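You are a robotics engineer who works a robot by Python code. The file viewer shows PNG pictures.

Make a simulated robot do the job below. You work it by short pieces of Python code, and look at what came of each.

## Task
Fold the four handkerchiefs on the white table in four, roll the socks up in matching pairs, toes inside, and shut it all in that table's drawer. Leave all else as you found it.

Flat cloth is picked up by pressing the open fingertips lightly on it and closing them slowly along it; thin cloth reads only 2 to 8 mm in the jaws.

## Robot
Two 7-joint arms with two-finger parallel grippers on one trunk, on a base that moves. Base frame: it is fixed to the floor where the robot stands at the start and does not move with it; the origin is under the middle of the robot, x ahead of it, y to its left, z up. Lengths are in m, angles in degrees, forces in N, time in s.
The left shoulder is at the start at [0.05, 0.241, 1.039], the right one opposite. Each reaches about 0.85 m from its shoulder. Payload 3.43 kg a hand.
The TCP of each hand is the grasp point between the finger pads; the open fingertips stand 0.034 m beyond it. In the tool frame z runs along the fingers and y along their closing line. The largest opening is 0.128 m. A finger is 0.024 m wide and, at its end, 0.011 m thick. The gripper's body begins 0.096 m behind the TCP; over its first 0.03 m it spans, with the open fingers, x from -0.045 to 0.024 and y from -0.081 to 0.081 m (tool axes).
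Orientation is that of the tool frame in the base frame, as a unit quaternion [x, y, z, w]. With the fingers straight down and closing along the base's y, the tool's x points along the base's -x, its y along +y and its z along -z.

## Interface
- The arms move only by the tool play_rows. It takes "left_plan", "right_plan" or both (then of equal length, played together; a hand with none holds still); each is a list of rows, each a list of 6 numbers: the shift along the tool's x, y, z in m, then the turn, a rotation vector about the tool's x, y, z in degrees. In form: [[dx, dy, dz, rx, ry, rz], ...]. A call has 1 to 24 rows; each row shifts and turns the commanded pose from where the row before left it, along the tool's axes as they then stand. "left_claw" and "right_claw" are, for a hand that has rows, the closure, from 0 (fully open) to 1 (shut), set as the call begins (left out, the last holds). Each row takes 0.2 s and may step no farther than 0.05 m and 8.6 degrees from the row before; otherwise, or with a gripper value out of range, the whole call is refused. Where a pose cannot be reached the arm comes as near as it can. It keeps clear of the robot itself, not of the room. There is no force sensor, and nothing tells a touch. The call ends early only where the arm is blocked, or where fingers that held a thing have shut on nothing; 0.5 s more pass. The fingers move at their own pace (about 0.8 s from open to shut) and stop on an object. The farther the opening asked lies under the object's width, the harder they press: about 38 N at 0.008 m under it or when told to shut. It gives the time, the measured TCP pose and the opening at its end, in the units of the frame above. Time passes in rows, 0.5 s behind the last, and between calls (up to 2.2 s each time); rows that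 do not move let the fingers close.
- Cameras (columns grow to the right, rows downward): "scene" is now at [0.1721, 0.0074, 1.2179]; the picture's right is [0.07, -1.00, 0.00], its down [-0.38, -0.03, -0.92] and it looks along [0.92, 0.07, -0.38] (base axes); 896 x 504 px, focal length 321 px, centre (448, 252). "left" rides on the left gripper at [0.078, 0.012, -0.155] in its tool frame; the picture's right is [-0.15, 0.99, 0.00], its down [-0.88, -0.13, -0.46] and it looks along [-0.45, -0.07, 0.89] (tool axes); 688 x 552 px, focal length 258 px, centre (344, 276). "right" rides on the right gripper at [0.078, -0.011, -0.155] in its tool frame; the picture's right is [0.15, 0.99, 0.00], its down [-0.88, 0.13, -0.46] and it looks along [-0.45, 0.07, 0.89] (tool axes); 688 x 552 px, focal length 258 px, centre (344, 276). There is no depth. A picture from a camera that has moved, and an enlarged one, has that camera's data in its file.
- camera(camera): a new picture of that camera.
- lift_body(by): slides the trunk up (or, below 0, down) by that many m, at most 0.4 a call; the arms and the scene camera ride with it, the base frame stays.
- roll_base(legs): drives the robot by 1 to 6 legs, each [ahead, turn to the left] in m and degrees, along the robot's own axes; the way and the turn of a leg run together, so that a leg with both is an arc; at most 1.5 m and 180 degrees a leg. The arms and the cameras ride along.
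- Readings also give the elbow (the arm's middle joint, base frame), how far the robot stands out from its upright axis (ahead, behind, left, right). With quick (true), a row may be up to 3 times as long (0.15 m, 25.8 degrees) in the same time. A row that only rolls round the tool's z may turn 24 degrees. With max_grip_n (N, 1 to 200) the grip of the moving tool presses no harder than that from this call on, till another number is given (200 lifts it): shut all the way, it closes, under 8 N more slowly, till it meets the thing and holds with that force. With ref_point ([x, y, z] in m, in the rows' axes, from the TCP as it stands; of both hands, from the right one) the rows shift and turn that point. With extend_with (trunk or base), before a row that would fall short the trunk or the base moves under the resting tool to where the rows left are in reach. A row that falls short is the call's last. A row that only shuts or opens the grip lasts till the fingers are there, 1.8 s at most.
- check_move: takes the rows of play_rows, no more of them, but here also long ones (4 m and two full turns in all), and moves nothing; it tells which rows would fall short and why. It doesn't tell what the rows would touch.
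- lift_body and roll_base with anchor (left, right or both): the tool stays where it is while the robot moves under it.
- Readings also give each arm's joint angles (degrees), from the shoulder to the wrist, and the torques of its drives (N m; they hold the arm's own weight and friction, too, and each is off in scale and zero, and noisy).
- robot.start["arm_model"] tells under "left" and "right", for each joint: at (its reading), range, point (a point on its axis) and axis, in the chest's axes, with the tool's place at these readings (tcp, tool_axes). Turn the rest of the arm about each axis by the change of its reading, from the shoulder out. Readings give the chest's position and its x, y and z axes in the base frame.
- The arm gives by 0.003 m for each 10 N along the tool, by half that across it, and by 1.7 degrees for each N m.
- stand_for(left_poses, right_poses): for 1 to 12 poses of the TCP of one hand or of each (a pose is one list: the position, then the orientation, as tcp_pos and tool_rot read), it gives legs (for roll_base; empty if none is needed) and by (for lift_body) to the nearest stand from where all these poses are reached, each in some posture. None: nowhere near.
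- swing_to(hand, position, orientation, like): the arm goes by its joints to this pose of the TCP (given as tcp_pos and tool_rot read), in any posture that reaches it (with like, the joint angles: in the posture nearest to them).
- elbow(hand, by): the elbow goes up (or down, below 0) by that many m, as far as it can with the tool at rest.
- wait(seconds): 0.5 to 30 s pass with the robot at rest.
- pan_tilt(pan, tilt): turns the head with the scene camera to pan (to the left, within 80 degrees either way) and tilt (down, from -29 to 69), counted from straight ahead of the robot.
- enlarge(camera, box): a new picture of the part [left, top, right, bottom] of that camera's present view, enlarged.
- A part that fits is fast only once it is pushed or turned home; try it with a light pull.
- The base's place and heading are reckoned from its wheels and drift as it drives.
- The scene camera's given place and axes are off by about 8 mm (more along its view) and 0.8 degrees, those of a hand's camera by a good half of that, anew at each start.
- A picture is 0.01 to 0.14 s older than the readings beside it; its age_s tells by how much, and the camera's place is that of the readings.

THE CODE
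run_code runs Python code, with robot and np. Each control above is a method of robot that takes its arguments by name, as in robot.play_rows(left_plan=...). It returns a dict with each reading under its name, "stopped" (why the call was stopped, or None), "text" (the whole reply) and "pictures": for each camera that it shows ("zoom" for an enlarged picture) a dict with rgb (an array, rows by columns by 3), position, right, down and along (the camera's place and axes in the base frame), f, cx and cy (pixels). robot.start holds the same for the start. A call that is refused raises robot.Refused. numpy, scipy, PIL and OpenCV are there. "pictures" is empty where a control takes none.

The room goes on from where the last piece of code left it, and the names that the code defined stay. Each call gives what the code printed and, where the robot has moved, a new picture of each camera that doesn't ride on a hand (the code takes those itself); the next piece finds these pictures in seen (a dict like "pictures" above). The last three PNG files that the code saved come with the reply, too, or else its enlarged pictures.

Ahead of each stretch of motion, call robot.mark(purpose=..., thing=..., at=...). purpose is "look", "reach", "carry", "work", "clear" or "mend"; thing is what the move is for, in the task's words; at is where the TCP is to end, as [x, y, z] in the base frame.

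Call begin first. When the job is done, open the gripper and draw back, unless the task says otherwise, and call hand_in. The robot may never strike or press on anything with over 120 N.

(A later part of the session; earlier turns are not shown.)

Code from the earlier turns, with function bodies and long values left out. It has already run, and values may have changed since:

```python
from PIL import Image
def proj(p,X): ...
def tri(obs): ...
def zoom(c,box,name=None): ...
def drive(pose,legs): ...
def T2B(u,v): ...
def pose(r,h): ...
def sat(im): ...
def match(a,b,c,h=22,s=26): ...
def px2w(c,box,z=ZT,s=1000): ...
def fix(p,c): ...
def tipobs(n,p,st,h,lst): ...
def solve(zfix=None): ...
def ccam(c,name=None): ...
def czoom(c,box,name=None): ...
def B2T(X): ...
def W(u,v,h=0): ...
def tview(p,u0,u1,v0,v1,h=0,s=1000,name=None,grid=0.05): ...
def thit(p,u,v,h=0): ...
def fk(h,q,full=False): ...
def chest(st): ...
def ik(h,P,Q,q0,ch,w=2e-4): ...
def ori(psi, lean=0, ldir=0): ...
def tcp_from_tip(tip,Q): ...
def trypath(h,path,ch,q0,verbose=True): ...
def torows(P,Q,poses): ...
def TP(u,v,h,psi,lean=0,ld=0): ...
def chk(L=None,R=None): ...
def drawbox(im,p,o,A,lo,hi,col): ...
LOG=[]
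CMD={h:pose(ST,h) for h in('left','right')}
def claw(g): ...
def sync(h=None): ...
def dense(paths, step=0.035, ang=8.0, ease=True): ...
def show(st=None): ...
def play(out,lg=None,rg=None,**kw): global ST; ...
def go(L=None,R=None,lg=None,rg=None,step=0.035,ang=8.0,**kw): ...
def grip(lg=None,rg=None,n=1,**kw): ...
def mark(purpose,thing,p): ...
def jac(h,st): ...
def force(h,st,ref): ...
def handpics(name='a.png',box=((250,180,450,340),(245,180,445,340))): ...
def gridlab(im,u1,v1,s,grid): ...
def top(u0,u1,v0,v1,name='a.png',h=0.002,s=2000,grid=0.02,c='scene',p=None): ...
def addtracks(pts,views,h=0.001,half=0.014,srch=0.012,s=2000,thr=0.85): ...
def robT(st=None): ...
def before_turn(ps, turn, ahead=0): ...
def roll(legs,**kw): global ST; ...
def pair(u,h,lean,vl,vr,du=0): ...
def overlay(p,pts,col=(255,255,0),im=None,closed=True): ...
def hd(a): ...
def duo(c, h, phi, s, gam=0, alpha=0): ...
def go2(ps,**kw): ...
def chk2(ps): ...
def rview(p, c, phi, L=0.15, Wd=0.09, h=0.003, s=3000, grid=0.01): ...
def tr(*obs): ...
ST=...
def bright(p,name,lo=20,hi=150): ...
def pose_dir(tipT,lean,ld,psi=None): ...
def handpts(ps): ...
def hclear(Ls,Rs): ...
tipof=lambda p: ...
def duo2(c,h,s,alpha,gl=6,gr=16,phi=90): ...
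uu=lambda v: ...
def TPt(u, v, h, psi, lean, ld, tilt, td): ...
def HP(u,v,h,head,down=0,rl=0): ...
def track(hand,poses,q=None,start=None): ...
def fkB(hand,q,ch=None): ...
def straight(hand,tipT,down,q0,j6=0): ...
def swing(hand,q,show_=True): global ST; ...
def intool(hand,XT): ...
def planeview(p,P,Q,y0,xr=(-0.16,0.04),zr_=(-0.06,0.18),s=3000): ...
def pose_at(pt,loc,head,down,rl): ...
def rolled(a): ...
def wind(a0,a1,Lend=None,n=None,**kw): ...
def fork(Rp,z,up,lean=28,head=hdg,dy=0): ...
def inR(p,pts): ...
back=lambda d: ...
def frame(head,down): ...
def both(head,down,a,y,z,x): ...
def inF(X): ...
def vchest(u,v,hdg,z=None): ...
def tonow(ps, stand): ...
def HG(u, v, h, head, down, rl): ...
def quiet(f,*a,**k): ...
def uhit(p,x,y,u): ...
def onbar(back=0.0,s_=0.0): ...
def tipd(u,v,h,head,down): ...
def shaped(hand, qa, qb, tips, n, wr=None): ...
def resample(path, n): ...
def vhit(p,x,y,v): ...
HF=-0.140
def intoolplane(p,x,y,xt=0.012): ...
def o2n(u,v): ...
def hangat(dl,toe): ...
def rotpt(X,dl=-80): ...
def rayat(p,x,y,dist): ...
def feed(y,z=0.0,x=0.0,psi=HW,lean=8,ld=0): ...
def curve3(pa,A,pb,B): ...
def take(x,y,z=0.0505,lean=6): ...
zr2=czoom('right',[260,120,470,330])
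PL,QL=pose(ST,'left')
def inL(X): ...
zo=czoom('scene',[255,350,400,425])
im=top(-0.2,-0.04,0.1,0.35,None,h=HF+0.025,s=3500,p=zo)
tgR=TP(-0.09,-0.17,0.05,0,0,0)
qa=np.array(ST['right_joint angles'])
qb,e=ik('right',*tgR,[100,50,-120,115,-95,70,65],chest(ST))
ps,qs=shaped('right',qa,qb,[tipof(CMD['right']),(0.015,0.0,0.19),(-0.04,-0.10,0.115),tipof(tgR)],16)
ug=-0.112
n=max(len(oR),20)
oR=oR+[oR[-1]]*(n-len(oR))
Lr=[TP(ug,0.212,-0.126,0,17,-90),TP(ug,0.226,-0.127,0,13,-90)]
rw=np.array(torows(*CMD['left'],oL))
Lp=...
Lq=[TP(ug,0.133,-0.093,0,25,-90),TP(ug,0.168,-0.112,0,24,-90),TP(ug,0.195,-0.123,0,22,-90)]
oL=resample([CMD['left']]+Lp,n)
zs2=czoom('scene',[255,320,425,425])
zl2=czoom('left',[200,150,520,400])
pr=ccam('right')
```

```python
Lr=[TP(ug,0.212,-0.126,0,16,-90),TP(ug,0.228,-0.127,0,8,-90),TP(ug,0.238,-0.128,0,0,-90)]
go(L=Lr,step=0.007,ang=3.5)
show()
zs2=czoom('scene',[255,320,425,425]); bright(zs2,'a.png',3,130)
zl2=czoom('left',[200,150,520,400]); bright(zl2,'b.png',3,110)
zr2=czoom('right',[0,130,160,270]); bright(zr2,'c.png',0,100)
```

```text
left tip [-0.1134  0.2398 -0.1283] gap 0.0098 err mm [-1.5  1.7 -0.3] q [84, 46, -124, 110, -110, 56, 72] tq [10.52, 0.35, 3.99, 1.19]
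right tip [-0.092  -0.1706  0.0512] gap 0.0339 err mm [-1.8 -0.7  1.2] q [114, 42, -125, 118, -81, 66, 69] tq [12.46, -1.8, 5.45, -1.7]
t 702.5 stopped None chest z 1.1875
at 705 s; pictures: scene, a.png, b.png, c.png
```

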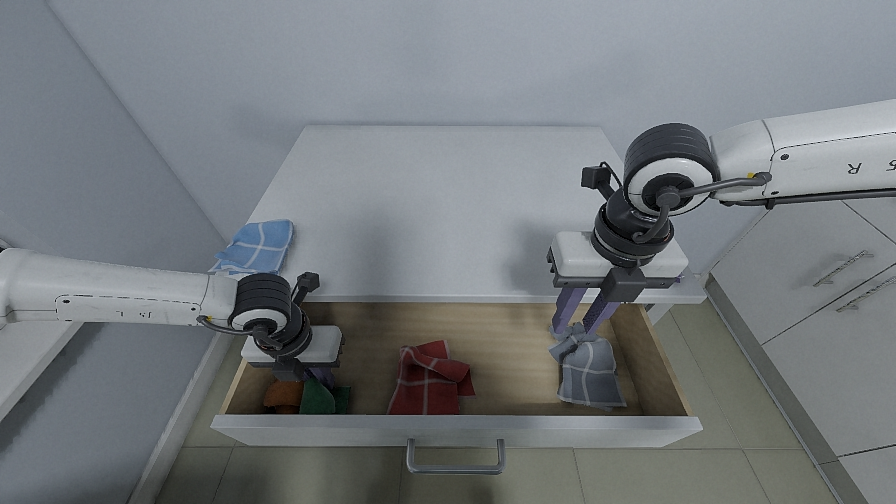

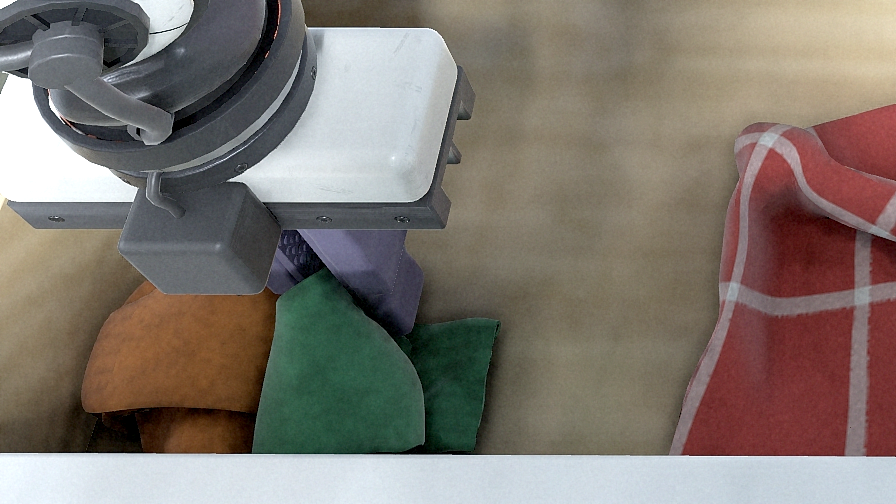

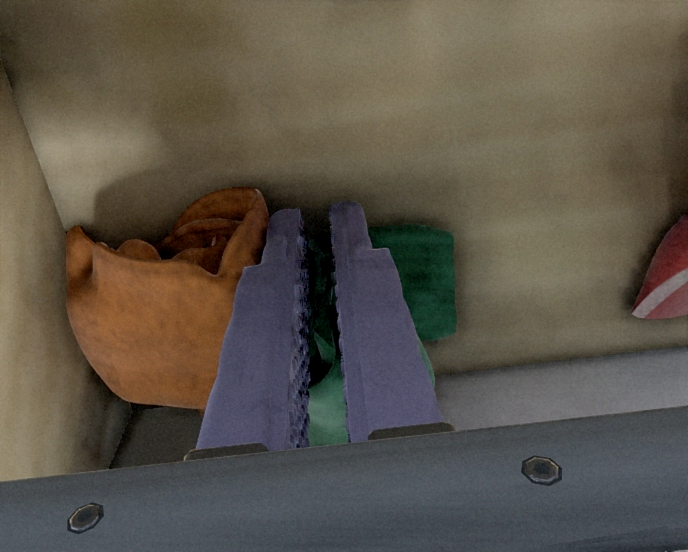

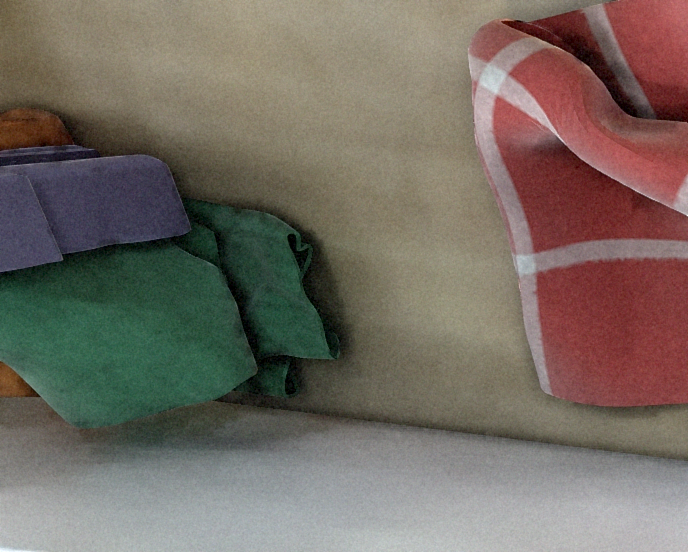

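```python
mark('clear','green sock roll',TP(ug+0.04,0.23,-0.085,0))
go(L=[TP(ug,0.234,-0.1275,0)],lg=0.022,step=0.003,max_grip_n=200)
go(L=[TP(ug,0.230,-0.127,0)],lg=0.038,step=0.003)
zl2=czoom('left',[200,150,520,400]); a=bright(zl2,None,3,110)
go(L=[TP(ug+0.032,0.229,-0.125,0),TP(ug+0.045,0.222,-0.085,0)],step=[0.007,0.016])
show()
zs2=czoom('scene',[255,320,425,425]); bright(zs2,'a.png',3,130)
zl2=czoom('left',[200,150,520,400]); Image.fromarray(np.hstack([a,bright(zl2,None,3,110)])).save('b.png')
zr2=czoom('right',[0,130,160,270]); bright(zr2,'c.png',0,100)
```

```text
left tip [-0.0686  0.2239 -0.0856] gap 0.0378 err mm [-1.6  1.9 -0.6] q [88, 42, -120, 105, -100, 61, 66] tq [11.57, 0.22, 5.42, 0.74]
right tip [-0.092  -0.1704  0.0512] gap 0.0339 err mm [-1.8 -0.5  1.2] q [114, 42, -125, 118, -82, 66, 69] tq [12.42, -2.24, 4.84, -1.16]
t 709.5 stopped None chest z 1.1884
at 709 s; pictures: scene, a.png, b.png, c.png
```

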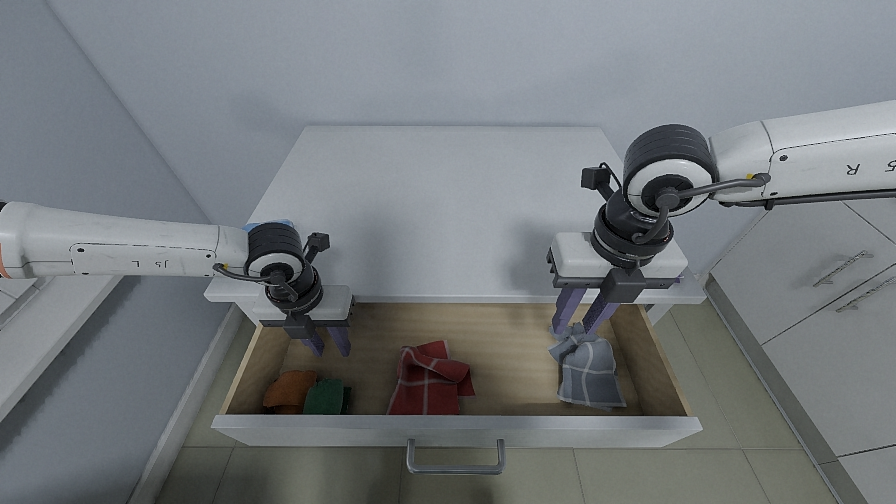

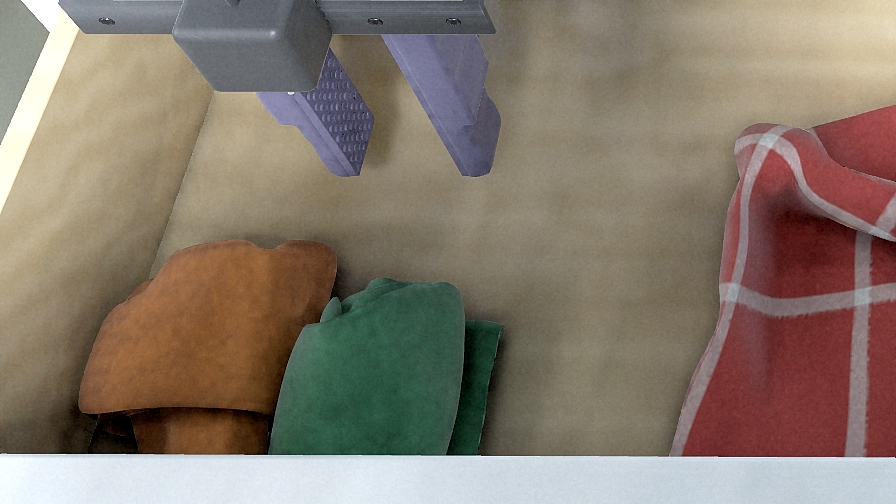

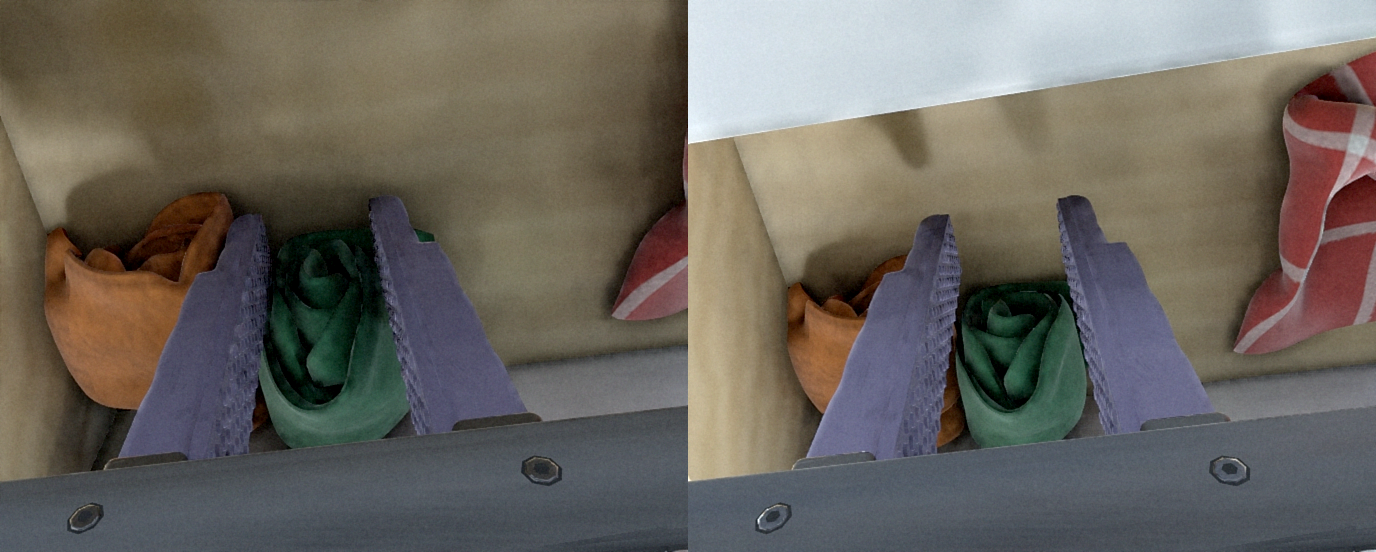

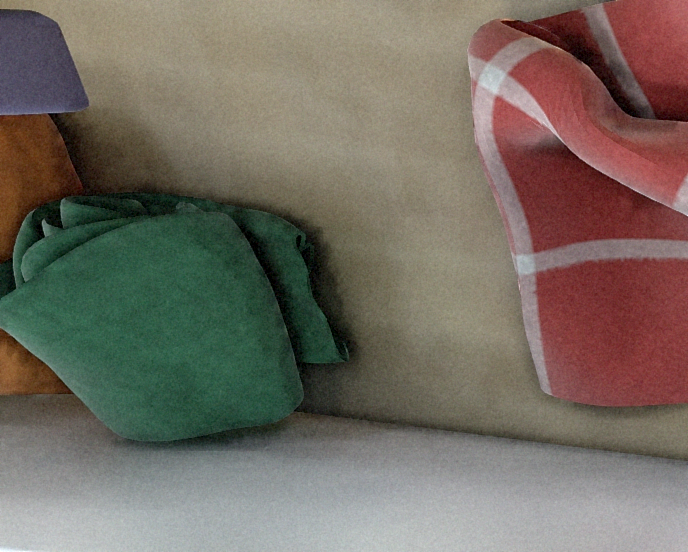

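```python
hv=TP(-0.128,-0.04,HF+0.05,0,0,0)
Rp=[TP(-0.11,-0.09,-0.01,0),hv]
r=chk(R=Rp+[TP(-0.131,-0.035,HF,0)]); assert 'fall short' not in r['text']
mark('mend','red handkerchief',TP(-0.131,-0.035,HF,0))
go(R=Rp,step=0.035,rg=0.036)
show()
zr2=czoom('right',[130,120,440,370]); bright(zr2,'a.png',3,120)
im=top(-0.19,-0.02,-0.08,0.12,None,h=HF+0.002,s=4200,p=zr2)
Image.fromarray(np.clip((im.astype(float)/130)**0.8*255,0,255).astype(np.uint8)).save('b.png')
```

```text
every row is in reach
left tip [-0.0684  0.2243 -0.0856] gap 0.0378 err mm [-1.5  2.3 -0.6] q [89, 42, -120, 105, -100, 61, 66] tq [11.52, -0.17, 5.17, 0.79]
right tip [-0.13   -0.0402 -0.0897] gap 0.037 err mm [-1.8 -0.3  0.3] q [94, 14, -127, 107, -98, 55, 95] tq [12.77, 0.28, 4.88, -0.05]
t 711.2 stopped None chest z 1.1879
at 711 s; pictures: scene, a.png, b.png
```

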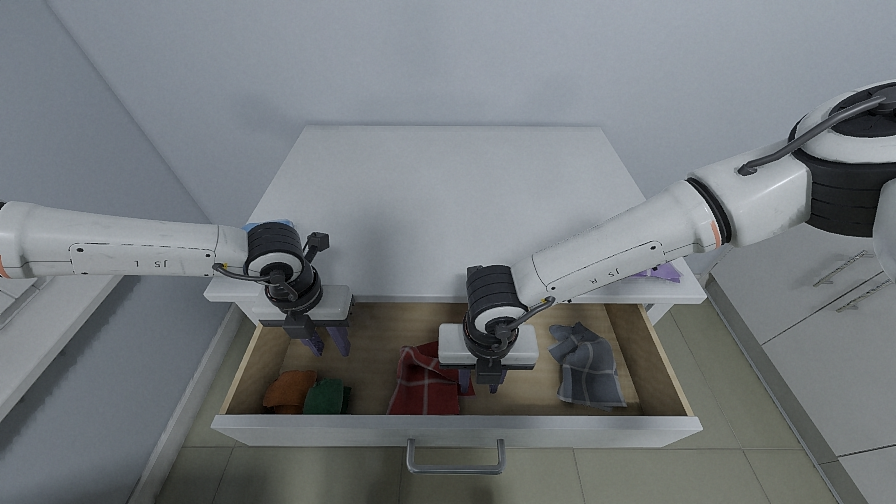

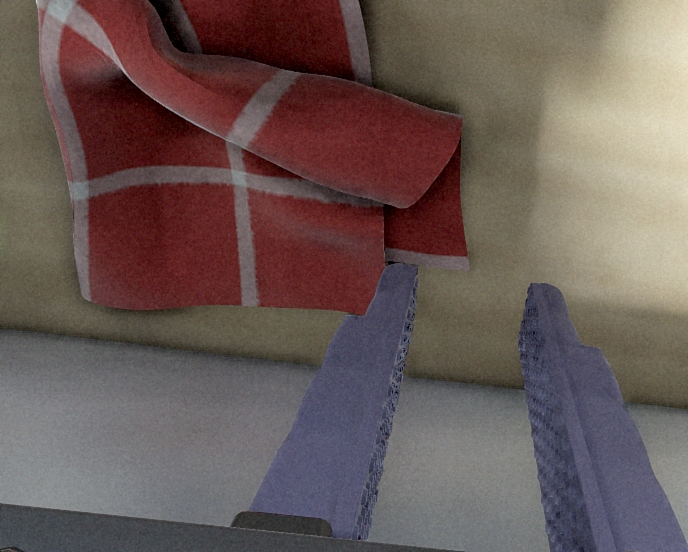

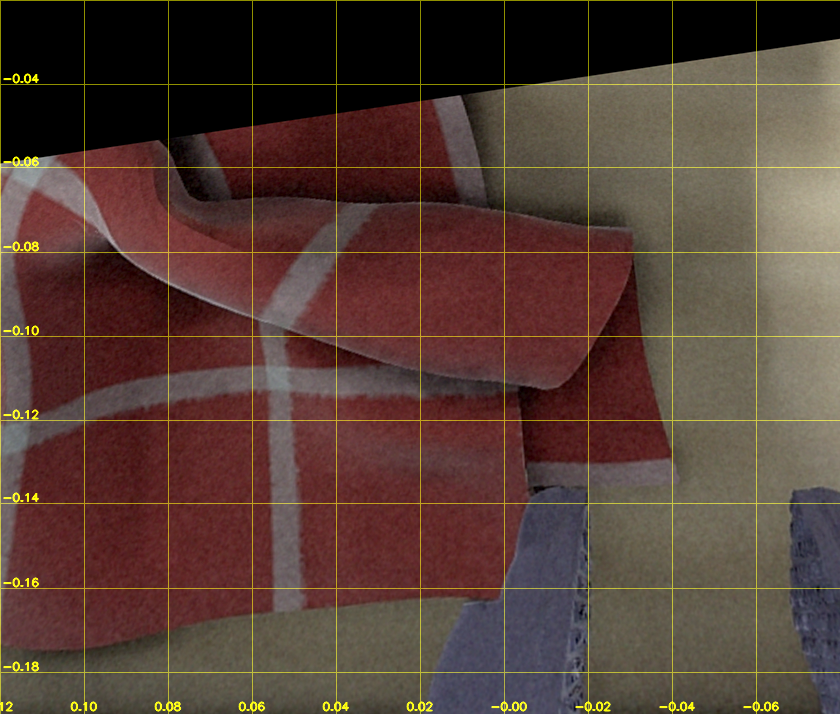

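```python
p=TP(-0.124,-0.028,HF+0.0005,0)
go(R=[TP(-0.125,-0.029,HF+0.018,0),p],step=[0.018,0.006])
show()
zr2=czoom('right',[250,160,440,320]); bright(zr2,'a.png',3,110)
```

```text
left tip [-0.0685  0.2244 -0.0856] gap 0.0378 err mm [-1.6  2.4 -0.6] q [88, 42, -120, 105, -100, 61, 66] tq [11.09, -0.83, 5.07, 0.65]
right tip [-0.1261 -0.0283 -0.1375] gap 0.0367 err mm [-2.  -0.5  2. ] q [85, 11, -126, 99, -103, 54, 94] tq [12.8, -0.91, 3.84, -0.34]
t 712.5 stopped None chest z 1.1886
at 713 s; pictures: scene, a.png
```

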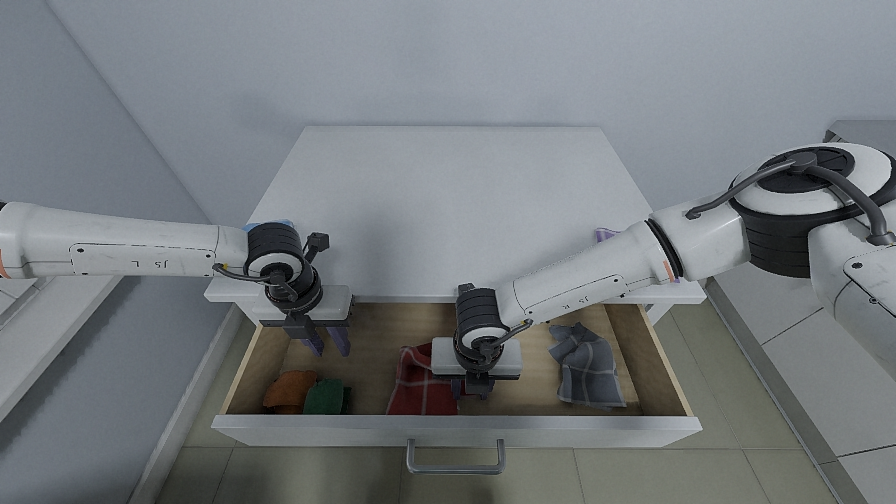

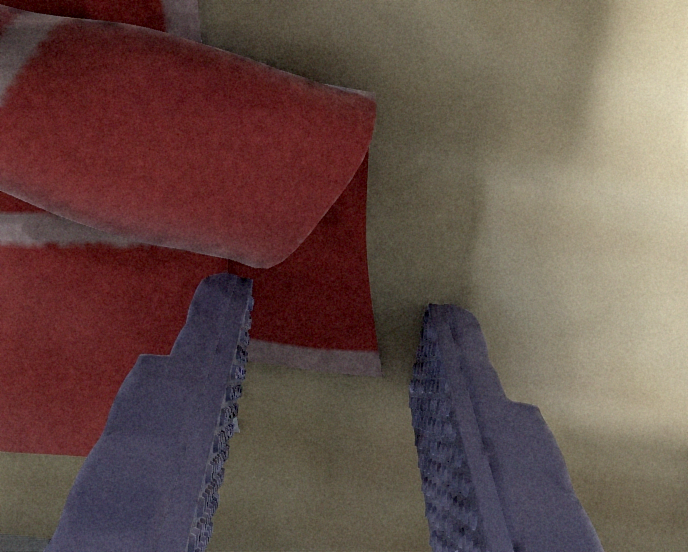

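```python
p=TP(-0.124,-0.028,HF-0.0007,0); p2=TP(-0.124,-0.017,HF-0.0007,0)
play({'right':[p]+resample([p,p2],7)+[p2]*2},rg=0.0,max_grip_n=22)
show()
zr2=czoom('right',[250,160,440,320]); a=bright(zr2,None,3,110)
go(R=[TP(-0.124,-0.022,HF+0.012,0),TP(-0.122,-0.035,HF+0.04,0)],step=[0.006,0.014])
show()
zr2=czoom('right',[190,120,440,340]); Image.fromarray(np.hstack([a,bright(zr2,None,3,110)])).save('a.png')
```

```text
left tip [-0.0686  0.2244 -0.0856] gap 0.0378 err mm [-1.7  2.4 -0.6] q [88, 42, -120, 105, -100, 61, 66] tq [11.6, 0.09, 5.04, 0.54]
right tip [-0.1254 -0.0175 -0.1376] gap 0.0 err mm [-1.4 -0.8  3.1] q [84, 10, -126, 98, -103, 55, 94] tq [12.09, -1.02, 3.61, -0.16]
t 714.6 stopped None chest z 1.1885
left tip [-0.0684  0.2245 -0.0857] gap 0.0378 err mm [-1.5  2.5 -0.7] q [88, 42, -120, 105, -100, 61, 66] tq [11.37, -0.33, 5.24, 0.84]
right tip [-0.1242 -0.0351 -0.0987] gap 0.0 err mm [-2.3 -0.4  1.3] q [90, 15, -124, 105, -100, 57, 93] tq [14.32, -0.23, 5.35, -0.03]
t 716.1 stopped None chest z 1.1884
at 716 s; pictures: scene, a.png
```

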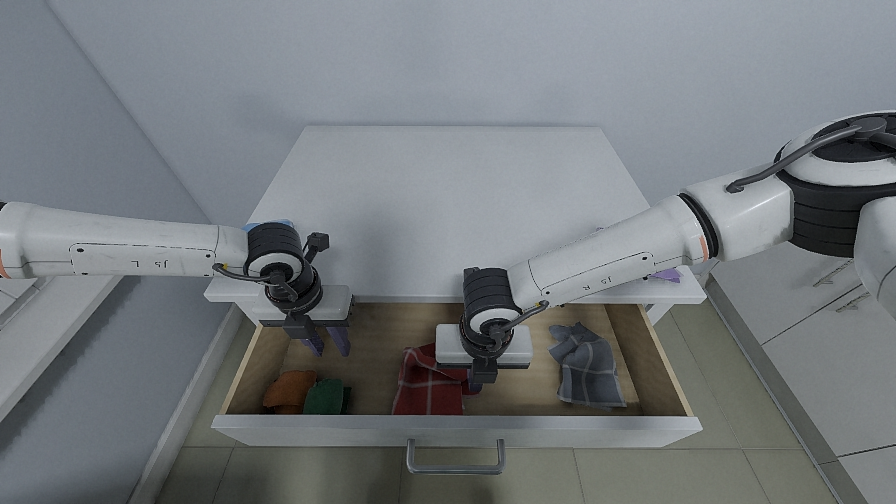

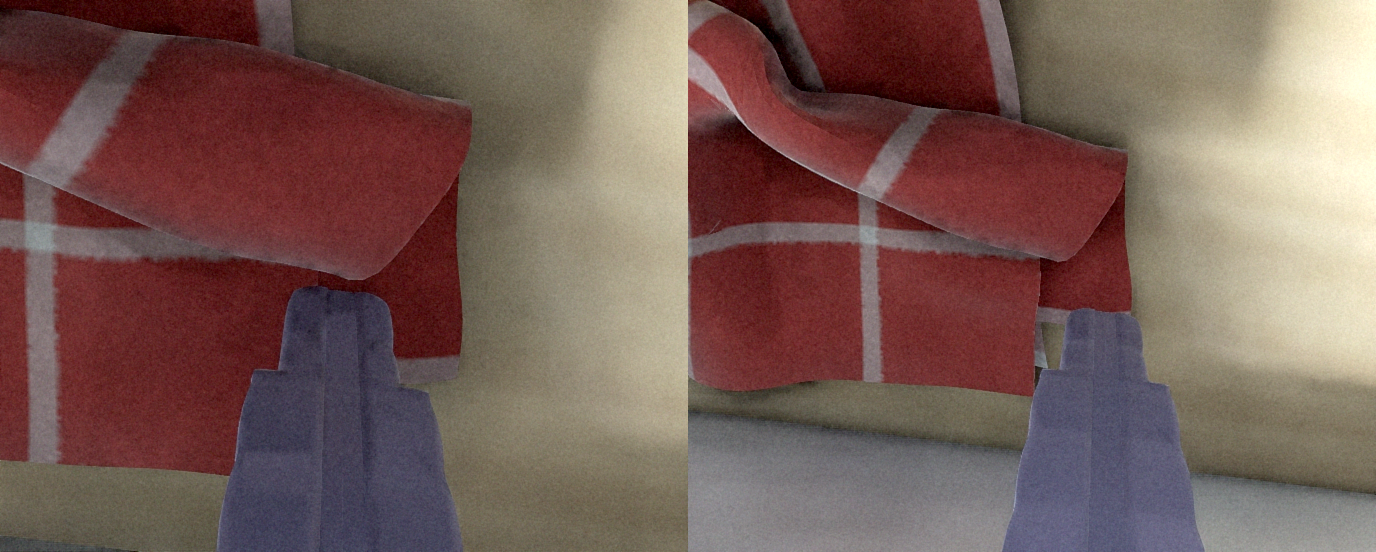

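```python
im=top(-0.18,-0.07,-0.08,0.03,None,h=HF+0.002,s=6000,p=zr2,grid=0.01)
Image.fromarray(np.clip((im.astype(float)/120)**0.8*255,0,255).astype(np.uint8)).save('b.png')
P,Q=pose(LOG[-2],'right'); print(Q.apply([0,1,0]),Q.apply([1,0,0]))
```

```text
[ 0.074  -0.9973 -0.0039] [0.9973 0.074  0.0021]
at 716 s; pictures: b.png
```

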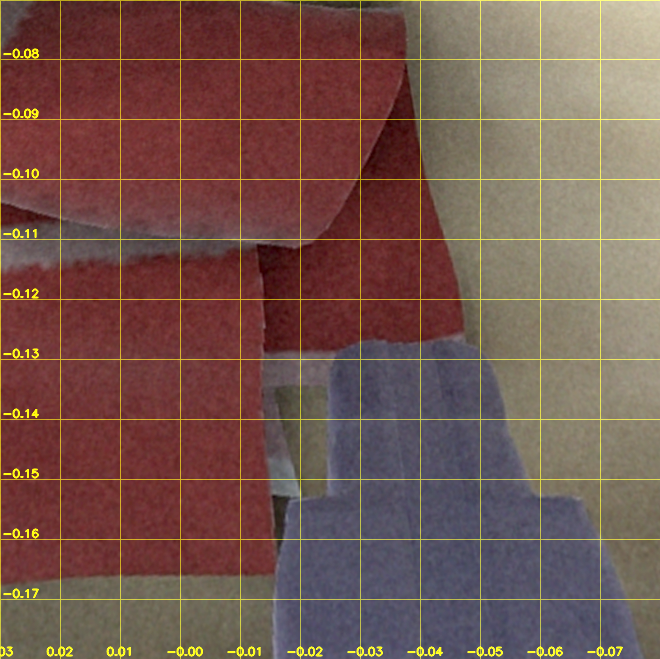

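```python
for psi in(-90,90):
    print(psi,track('right',[TP(-0.12,-0.04,HF+0.04,psi/2),TP(-0.118,-0.041,HF+0.03,psi)]))
psi=-90
Rp=[TP(-0.119,-0.04,HF+0.045,-45),TP(-0.1165,-0.041,HF+0.028,psi)]
r=chk(R=Rp+[TP(-0.1165,-0.041,HF,psi)]); assert 'fall short' not in r['text']
o=dense({'right':[CMD['right']]+Rp},0.03,8)['right']
print(max(np.array([B2T(x) for x in handpts(p_)])[:18,0].max() for p_ in o),min(np.array([B2T(x) for x in handpts(p_)])[:,2][:26].min() for p_ in o))
mark('mend','red handkerchief',TP(-0.1165,-0.041,HF,psi))
play({'right':o},rg=0.043,max_grip_n=200)
show()
zr2=czoom('right',[240,150,460,350]); bright(zr2,'a.png',3,110)
im=top(-0.18,-0.07,-0.08,0.03,None,h=HF+0.002,s=6000,p=zr2,grid=0.01)
Image.fromarray(np.clip((im.astype(float)/120)**0.8*255,0,255).astype(np.uint8)).save('b.png')
```

```text
-90 (array([  60.,   24.,  -91.,  103., -120.,   83.,  171.]), np.float64(0.0))
90 (array([  94.,   11., -132.,  103.,  -96.,   49.,    3.]), np.float64(0.0))
every row is in reach
-0.032809772173078816 0.018000000000000016
left tip [-0.0684  0.2244 -0.0855] gap 0.0378 err mm [-1.5  2.5 -0.5] q [89, 42, -120, 105, -100, 61, 66] tq [11.26, -1.0, 4.8, 0.29]
right tip [-0.1184 -0.042  -0.1113] gap 0.0431 err mm [-1.7 -1.1  0.7] q [62, 24, -94, 103, -118, 82, 172] tq [12.18, 0.02, 5.24, 2.01]
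t 718.9 stopped None chest z 1.1878
at 719 s; pictures: scene, a.png, b.png
```

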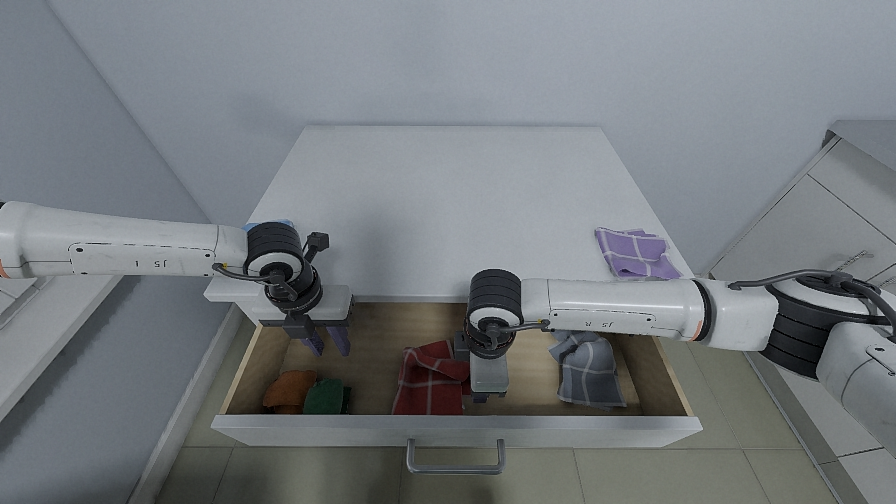

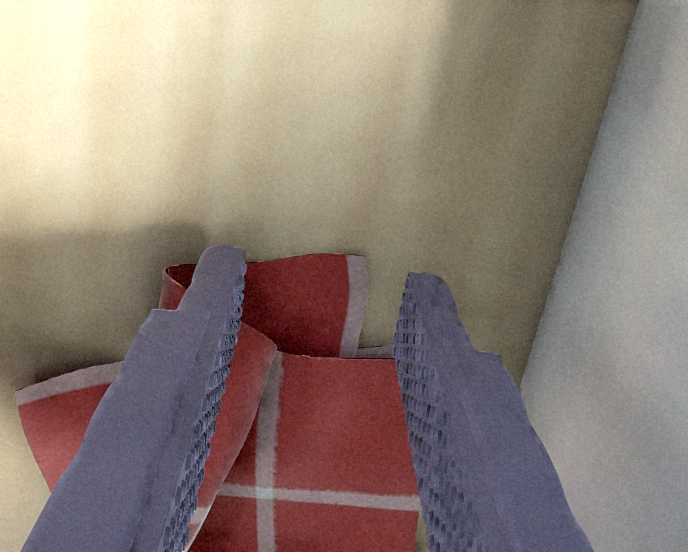

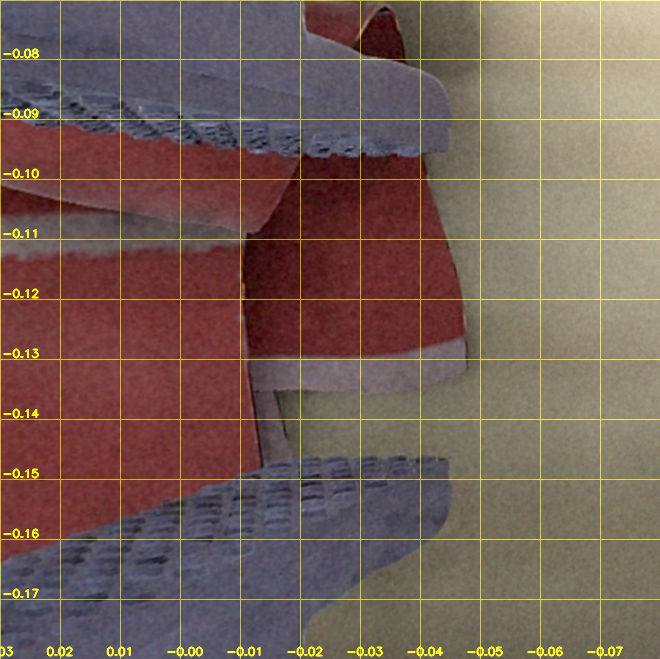

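```python
p=TP(-0.1162,-0.039,HF-0.0022,psi)
go(R=[p],step=0.009)
show()
zr2=czoom('right',[260,160,440,320]); a=bright(zr2,None,3,110)
play({'right':[p]*10},rg=0.0,max_grip_n=22)
show()
zr2=czoom('right',[260,160,440,320]); Image.fromarray(np.hstack([a,bright(zr2,None,3,110)])).save('a.png')
```

```text
left tip [-0.0686  0.2243 -0.0854] gap 0.0378 err mm [-1.7  2.3 -0.4] q [89, 42, -120, 105, -100, 61, 66] tq [11.41, -0.66, 5.15, 0.77]
right tip [-0.1174 -0.0394 -0.1388] gap 0.0428 err mm [-1.3 -0.5  3.4] q [60, 22, -95, 99, -121, 78, 171] tq [9.72, -1.45, 3.34, 1.53]
t 720.1 stopped None chest z 1.1879
left tip [-0.0686  0.2244 -0.0855] gap 0.0378 err mm [-1.7  2.4 -0.5] q [89, 42, -120, 105, -100, 61, 66] tq [11.62, -0.52, 4.98, 0.81]
right tip [-0.1168 -0.0383 -0.1387] gap 0.002 err mm [-0.8  0.7  3.5] q [60, 22, -95, 99, -121, 79, 171] tq [10.37, -0.59, 3.39, 1.07]
t 724.3 stopped None chest z 1.1878
at 724 s; pictures: scene, a.png
```

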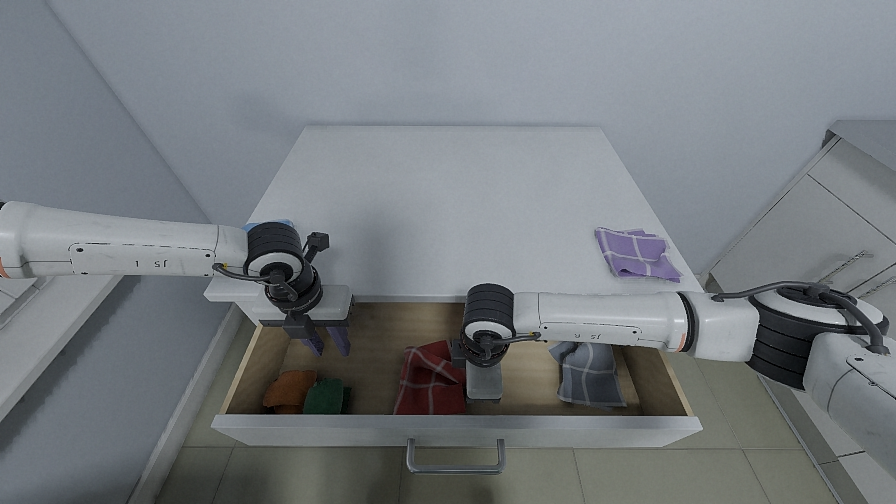

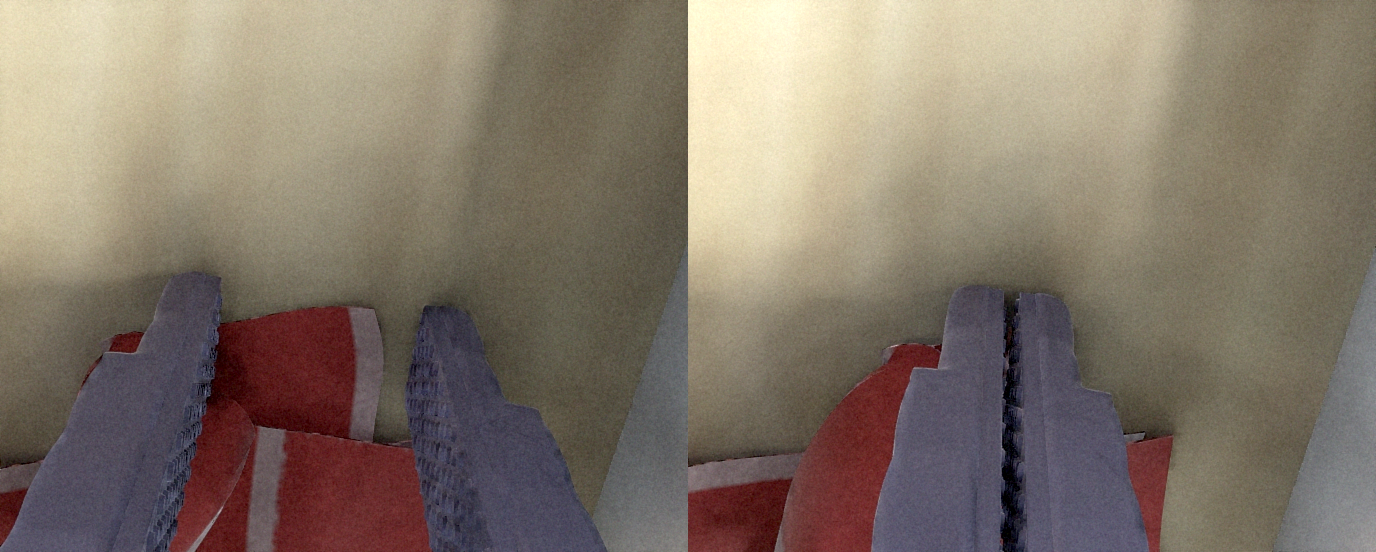

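```python
Rp=[TP(-0.115,-0.04,HF+0.03,-88),TP(-0.10,-0.03,0.02,-80,8,90),TP(-0.085,-0.015,0.19,-75,20,70),TP(-0.07,0.0,0.34,-72,32,60)]
print(track('right',Rp)); r=chk(R=Rp)
for hd_,dn in[(-70,20),(-55,20),(-80,15),(-60,10)]:
    Lp=[TP(-0.075,0.22,0.0,-15,12,-70),TP(-0.10,0.19,0.08,-45,42,-65),HP(-0.12,0.15,0.11,hd_,dn,0)]
    print(hd_,dn,track('left',Lp),quiet(chk,L=Lp+[HP(-0.085,0.03,0.10,hd_,dn,0)])['text'][:100])
```

```text
(array([ 98.,  31., -55., 111., -81.,  94., 156.]), np.float64(0.0))
every row is in reach
-70 20 (array([  87.,   88., -121.,  129.,  -14.,   23., -108.]), np.float64(0.0)) every row is in reach
-55 20 (array([  78.,   93., -119.,  140., -119.,   -5.,   -4.]), np.float64(0.0)) every row is in reach
-80 15 (array([  81.,   82., -116.,  118.,   -6.,   39., -118.]), np.float64(0.0)) every row is in reach
-60 10 (array([  96.,   87., -144.,  131.,   42.,   25., -169.]), np.float64(0.0)) every row is in reach
at 724 s; pictures: scene
```

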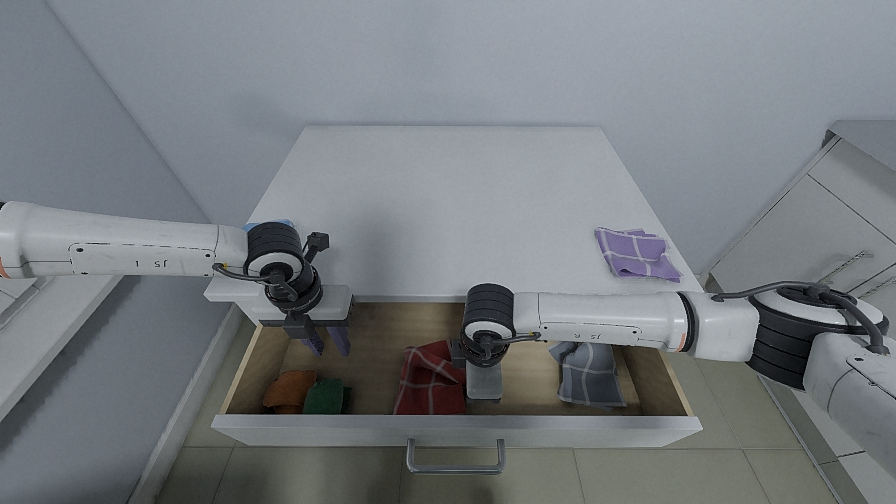

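```python
Lp=[TP(-0.07,0.224,-0.04,0),TP(-0.08,0.22,0.02,-20,12,-75),TP(-0.09,0.21,0.07,-52,38,-80),HP(-0.10,0.19,0.10,-85,28,0)]
r=chk(L=Lp,R=Rp); print(min(hclear(Lp,Rp))); assert 'fall short' not in r['text']
mark('mend','red handkerchief',Rp[-1])
go(L=Lp[:1],R=Rp[:1],step=0.012)
go(L=Lp[1:],R=Rp[1:],step=0.035)
show()
pl=ccam('left'); bright(pl,'a.png',3,170)
zs2=czoom('scene',[340,60,580,420]); bright(zs2,'b.png',3,170)
```

```text
every row is in reach
0.136
left tip [-0.1008  0.1927  0.0991] gap 0.0378 err mm [-1.1  2.7 -1. ] q [79, 82, -102, 111, -30, 48, -94] tq [7.25, 1.48, 5.32, 1.42]
right tip [-0.0714  0.0002  0.3412] gap 0.002 err mm [-1.3  0.1  1.3] q [98, 31, -55, 111, -81, 94, 156] tq [12.21, -0.32, 5.89, -2.29]
t 728.9 stopped None chest z 1.1893
at 730 s; pictures: scene, a.png, b.png
```

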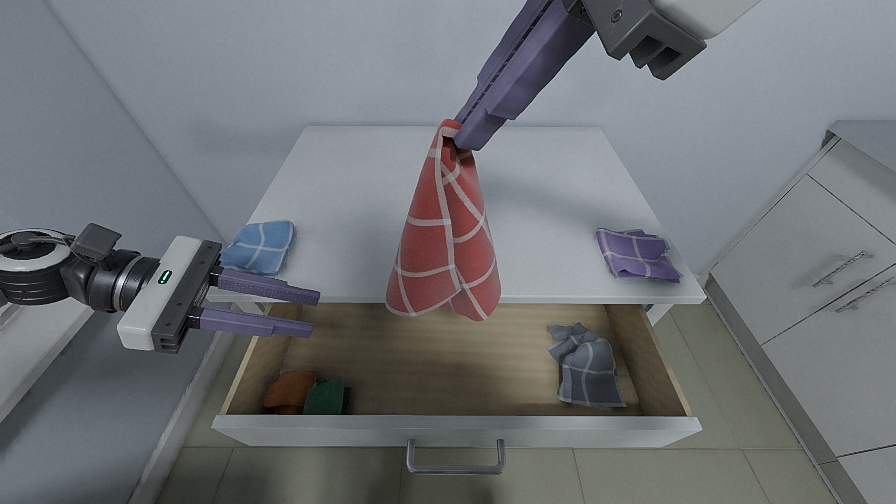

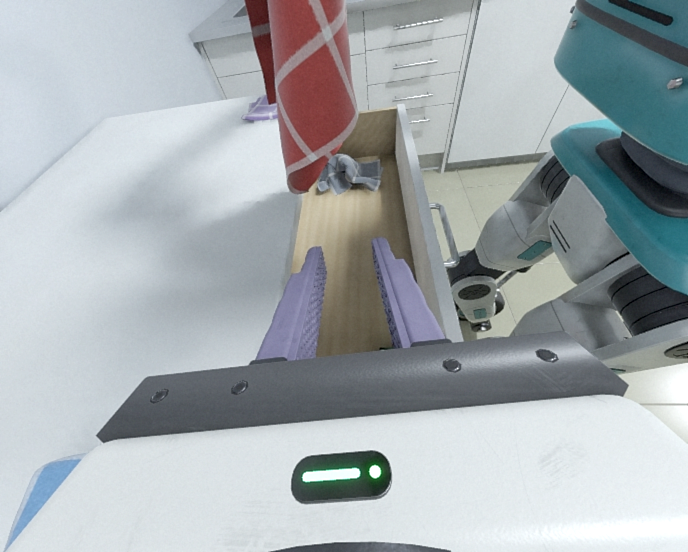

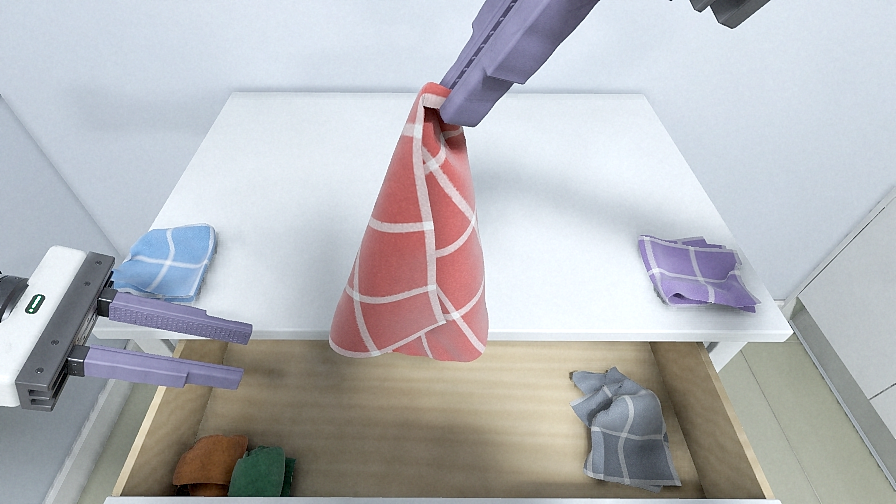

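```python
pr=ccam('right'); g=proj(pr,W(-0.07,0.0,0.15)); print(g)
zr2=czoom('right',[g[0]-130,g[1]-120,g[0]+130,g[1]+100]); bright(zr2,'a.png',3,170)
zl2=czoom('left',[190,0,420,210]); bright(zl2,'b.png',3,170)
zs2=czoom('scene',[370,190,520,335]); bright(zs2,'c.png',3,170)
```

```text
[408.7325 163.3486]
at 732 s; pictures: a.png, b.png, c.png
```

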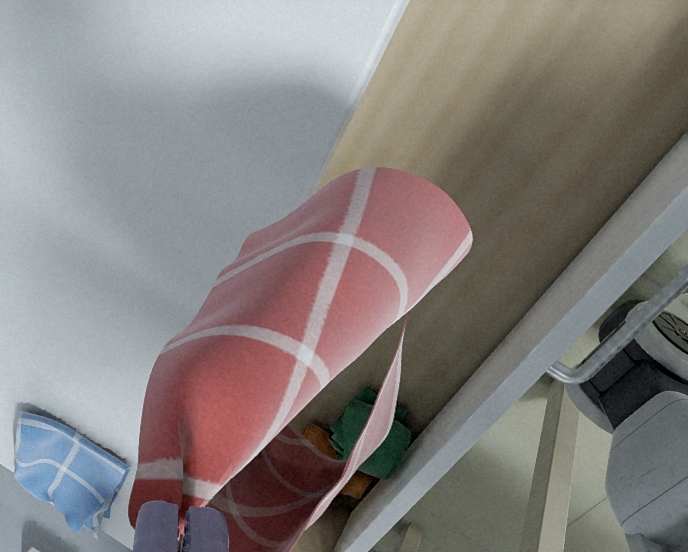

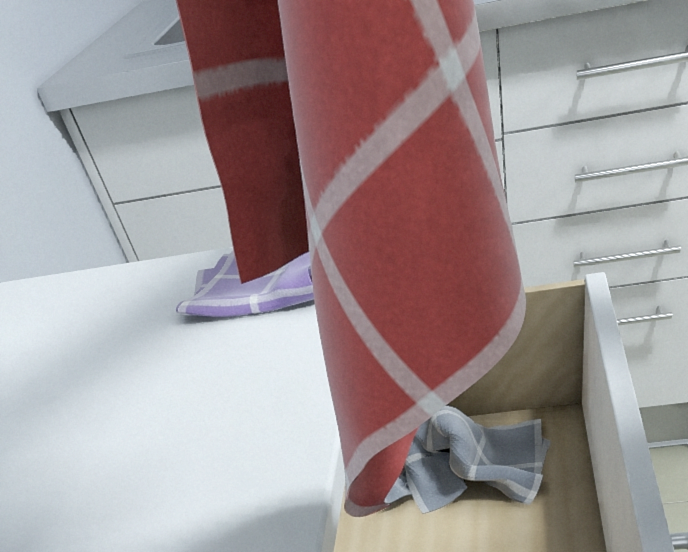

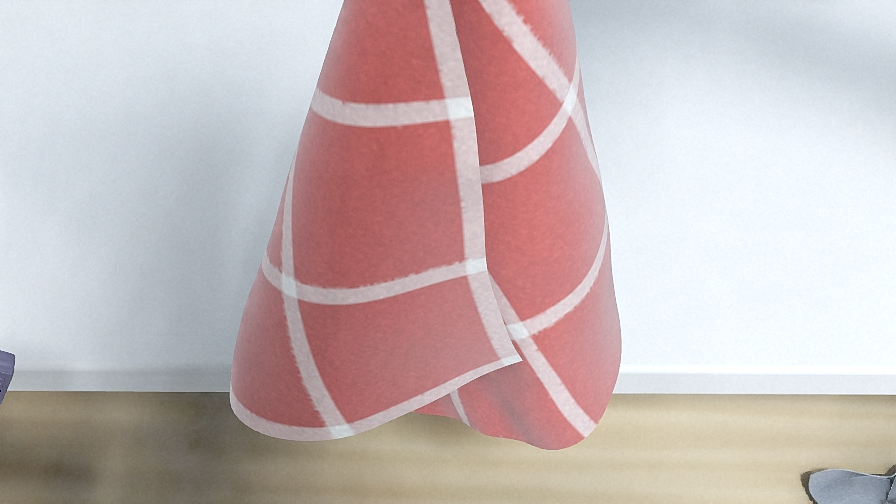

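```python
Rp=[TP(-0.075,-0.01,0.34,-25,30,50),TP(-0.08,-0.02,0.34,22,28,40)]
r=chk(R=Rp); assert 'fall short' not in r['text']
mark('mend','red handkerchief',Rp[-1])
go(R=Rp,ang=6.5)
show()
zl2=czoom('left',[200,0,460,260]); bright(zl2,'a.png',3,170)
zs2=czoom('scene',[330,100,590,350]); bright(zs2,'b.png',3,170)
pr=ccam('right'); g=proj(pr,W(-0.08,-0.02,0.15)); print(g)
zr2=czoom('right',[g[0]-130,g[1]-120,g[0]+130,g[1]+100]); bright(zr2,'c.png',3,170)
```

```text
every row is in reach
left tip [-0.1009  0.1926  0.0989] gap 0.0378 err mm [-1.1  2.5 -1.1] q [80, 82, -102, 112, -30, 48, -93] tq [6.73, 1.17, 5.63, 1.22]
right tip [-0.0814 -0.0202  0.3415] gap 0.002 err mm [-1.4 -0.2  1.5] q [105, 29, -58, 114, -83, 101, 66] tq [12.67, -0.73, 4.75, -3.21]
t 735.9 stopped None chest z 1.1871
[352.266  265.9647]
at 739 s; pictures: scene, a.png, b.png, c.png
```

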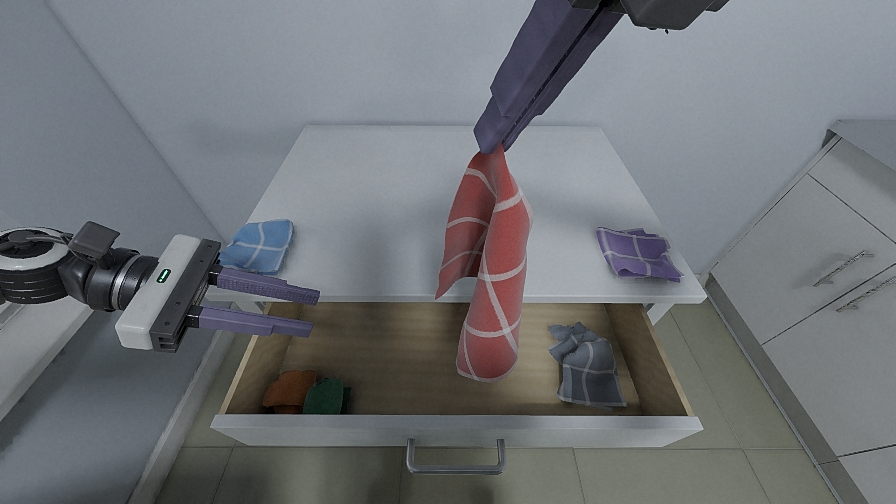

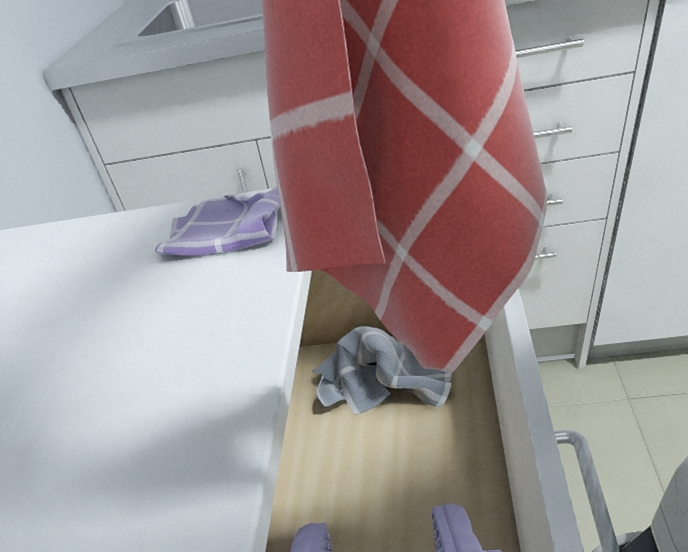

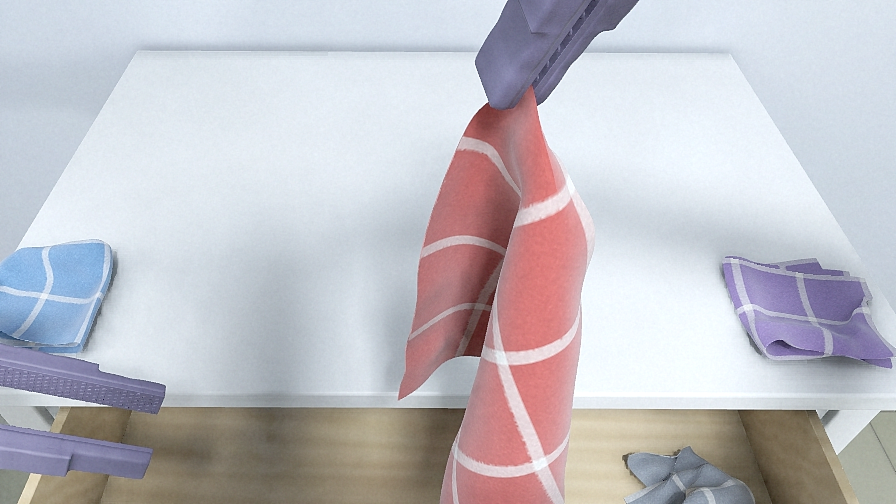

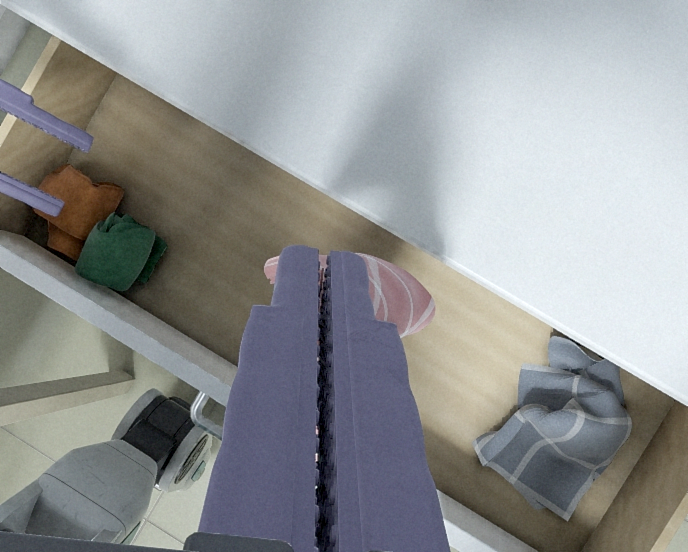

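```python
C1=tr((zl2,384,263),(zs2,399,400)); E1=tr((zl2,352,103),(zs2,409,338))
H1=tr((zl2,290,270),(zs2,462,354))
for e,X in curve3(zl2,[(360,265),(335,267),(310,269)],zs2,[(399,400),(420,384),(440,366),(455,356),(480,357)]): print(round(e,1),np.round(X,4))
for e,X in curve3(zl2,[(377,220),(368,175)],zs2,[(399,400),(404,370),(409,338),(415,300)]): print('edge',round(e,1),np.round(X,4))
print('nearest other part',[thit(zs2,482,360,h).round(3).tolist() for h in(0.08,0.12,0.16)])
```

```text
[-0.0987  0.0302  0.1252] [[-8.2, -5.1], [-1.5, 7.2]]
[-0.0939  0.0224  0.186 ] [[-5.6, -4.5], [-0.5, 4.7]]
[-0.0428 -0.0136  0.1057] [[-2.7, -1.7], [-0.2, 2.4]]
0.4 [-0.0902  0.0289  0.1222]
0.1 [-0.0754  0.0165  0.117 ]
0.4 [-0.0598  0.0056  0.1126]
edge 0.2 [-0.1013  0.0283  0.1413]
edge 0.2 [-0.0994  0.0262  0.1592]
nearest other part [[-0.027, -0.031, 0.08], [-0.057, -0.026, 0.12], [-0.086, -0.022, 0.16]]
at 739 s; pictures: none, as the robot has not moved
```

```python
Rp=[TP(-0.08,-0.02,0.34,5,28,42),TP(-0.08,-0.02,0.34,-12,28,45)]
Lp=[HP(-0.092,0.135,0.125,-80,20,0),HP(-0.083,0.082,0.145,-75,13,0)]
r=chk(L=Lp,R=Rp); print(track('left',Lp),min(hclear(Lp,Rp))); assert 'fall short' not in r['text']
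go(L=Lp,R=Rp,step=0.025,ang=5,lg=0.045)
show()
zl2=czoom('left',[220,90,470,330]); bright(zl2,'a.png',3,170)
zs2=czoom('scene',[350,200,530,340]); bright(zs2,'b.png',3,170)
```

```text
every row is in reach
(array([  67.,   74.,  -94.,  123.,  -10.,   22., -107.]), np.float64(0.0)) 0.22
left tip [-0.0839  0.0845  0.1435] gap 0.0448 err mm [-1.   2.4 -1.3] q [71, 74, -99, 123, -7, 22, -110] tq [6.95, 2.78, 5.38, 1.93]
right tip [-0.0814 -0.0203  0.3408] gap 0.002 err mm [-1.3 -0.3  0.9] q [104, 31, -59, 114, -81, 99, 99] tq [11.69, -0.43, 5.31, -2.65]
t 742.0 stopped None chest z 1.1877
at 743 s; pictures: scene, a.png, b.png
```

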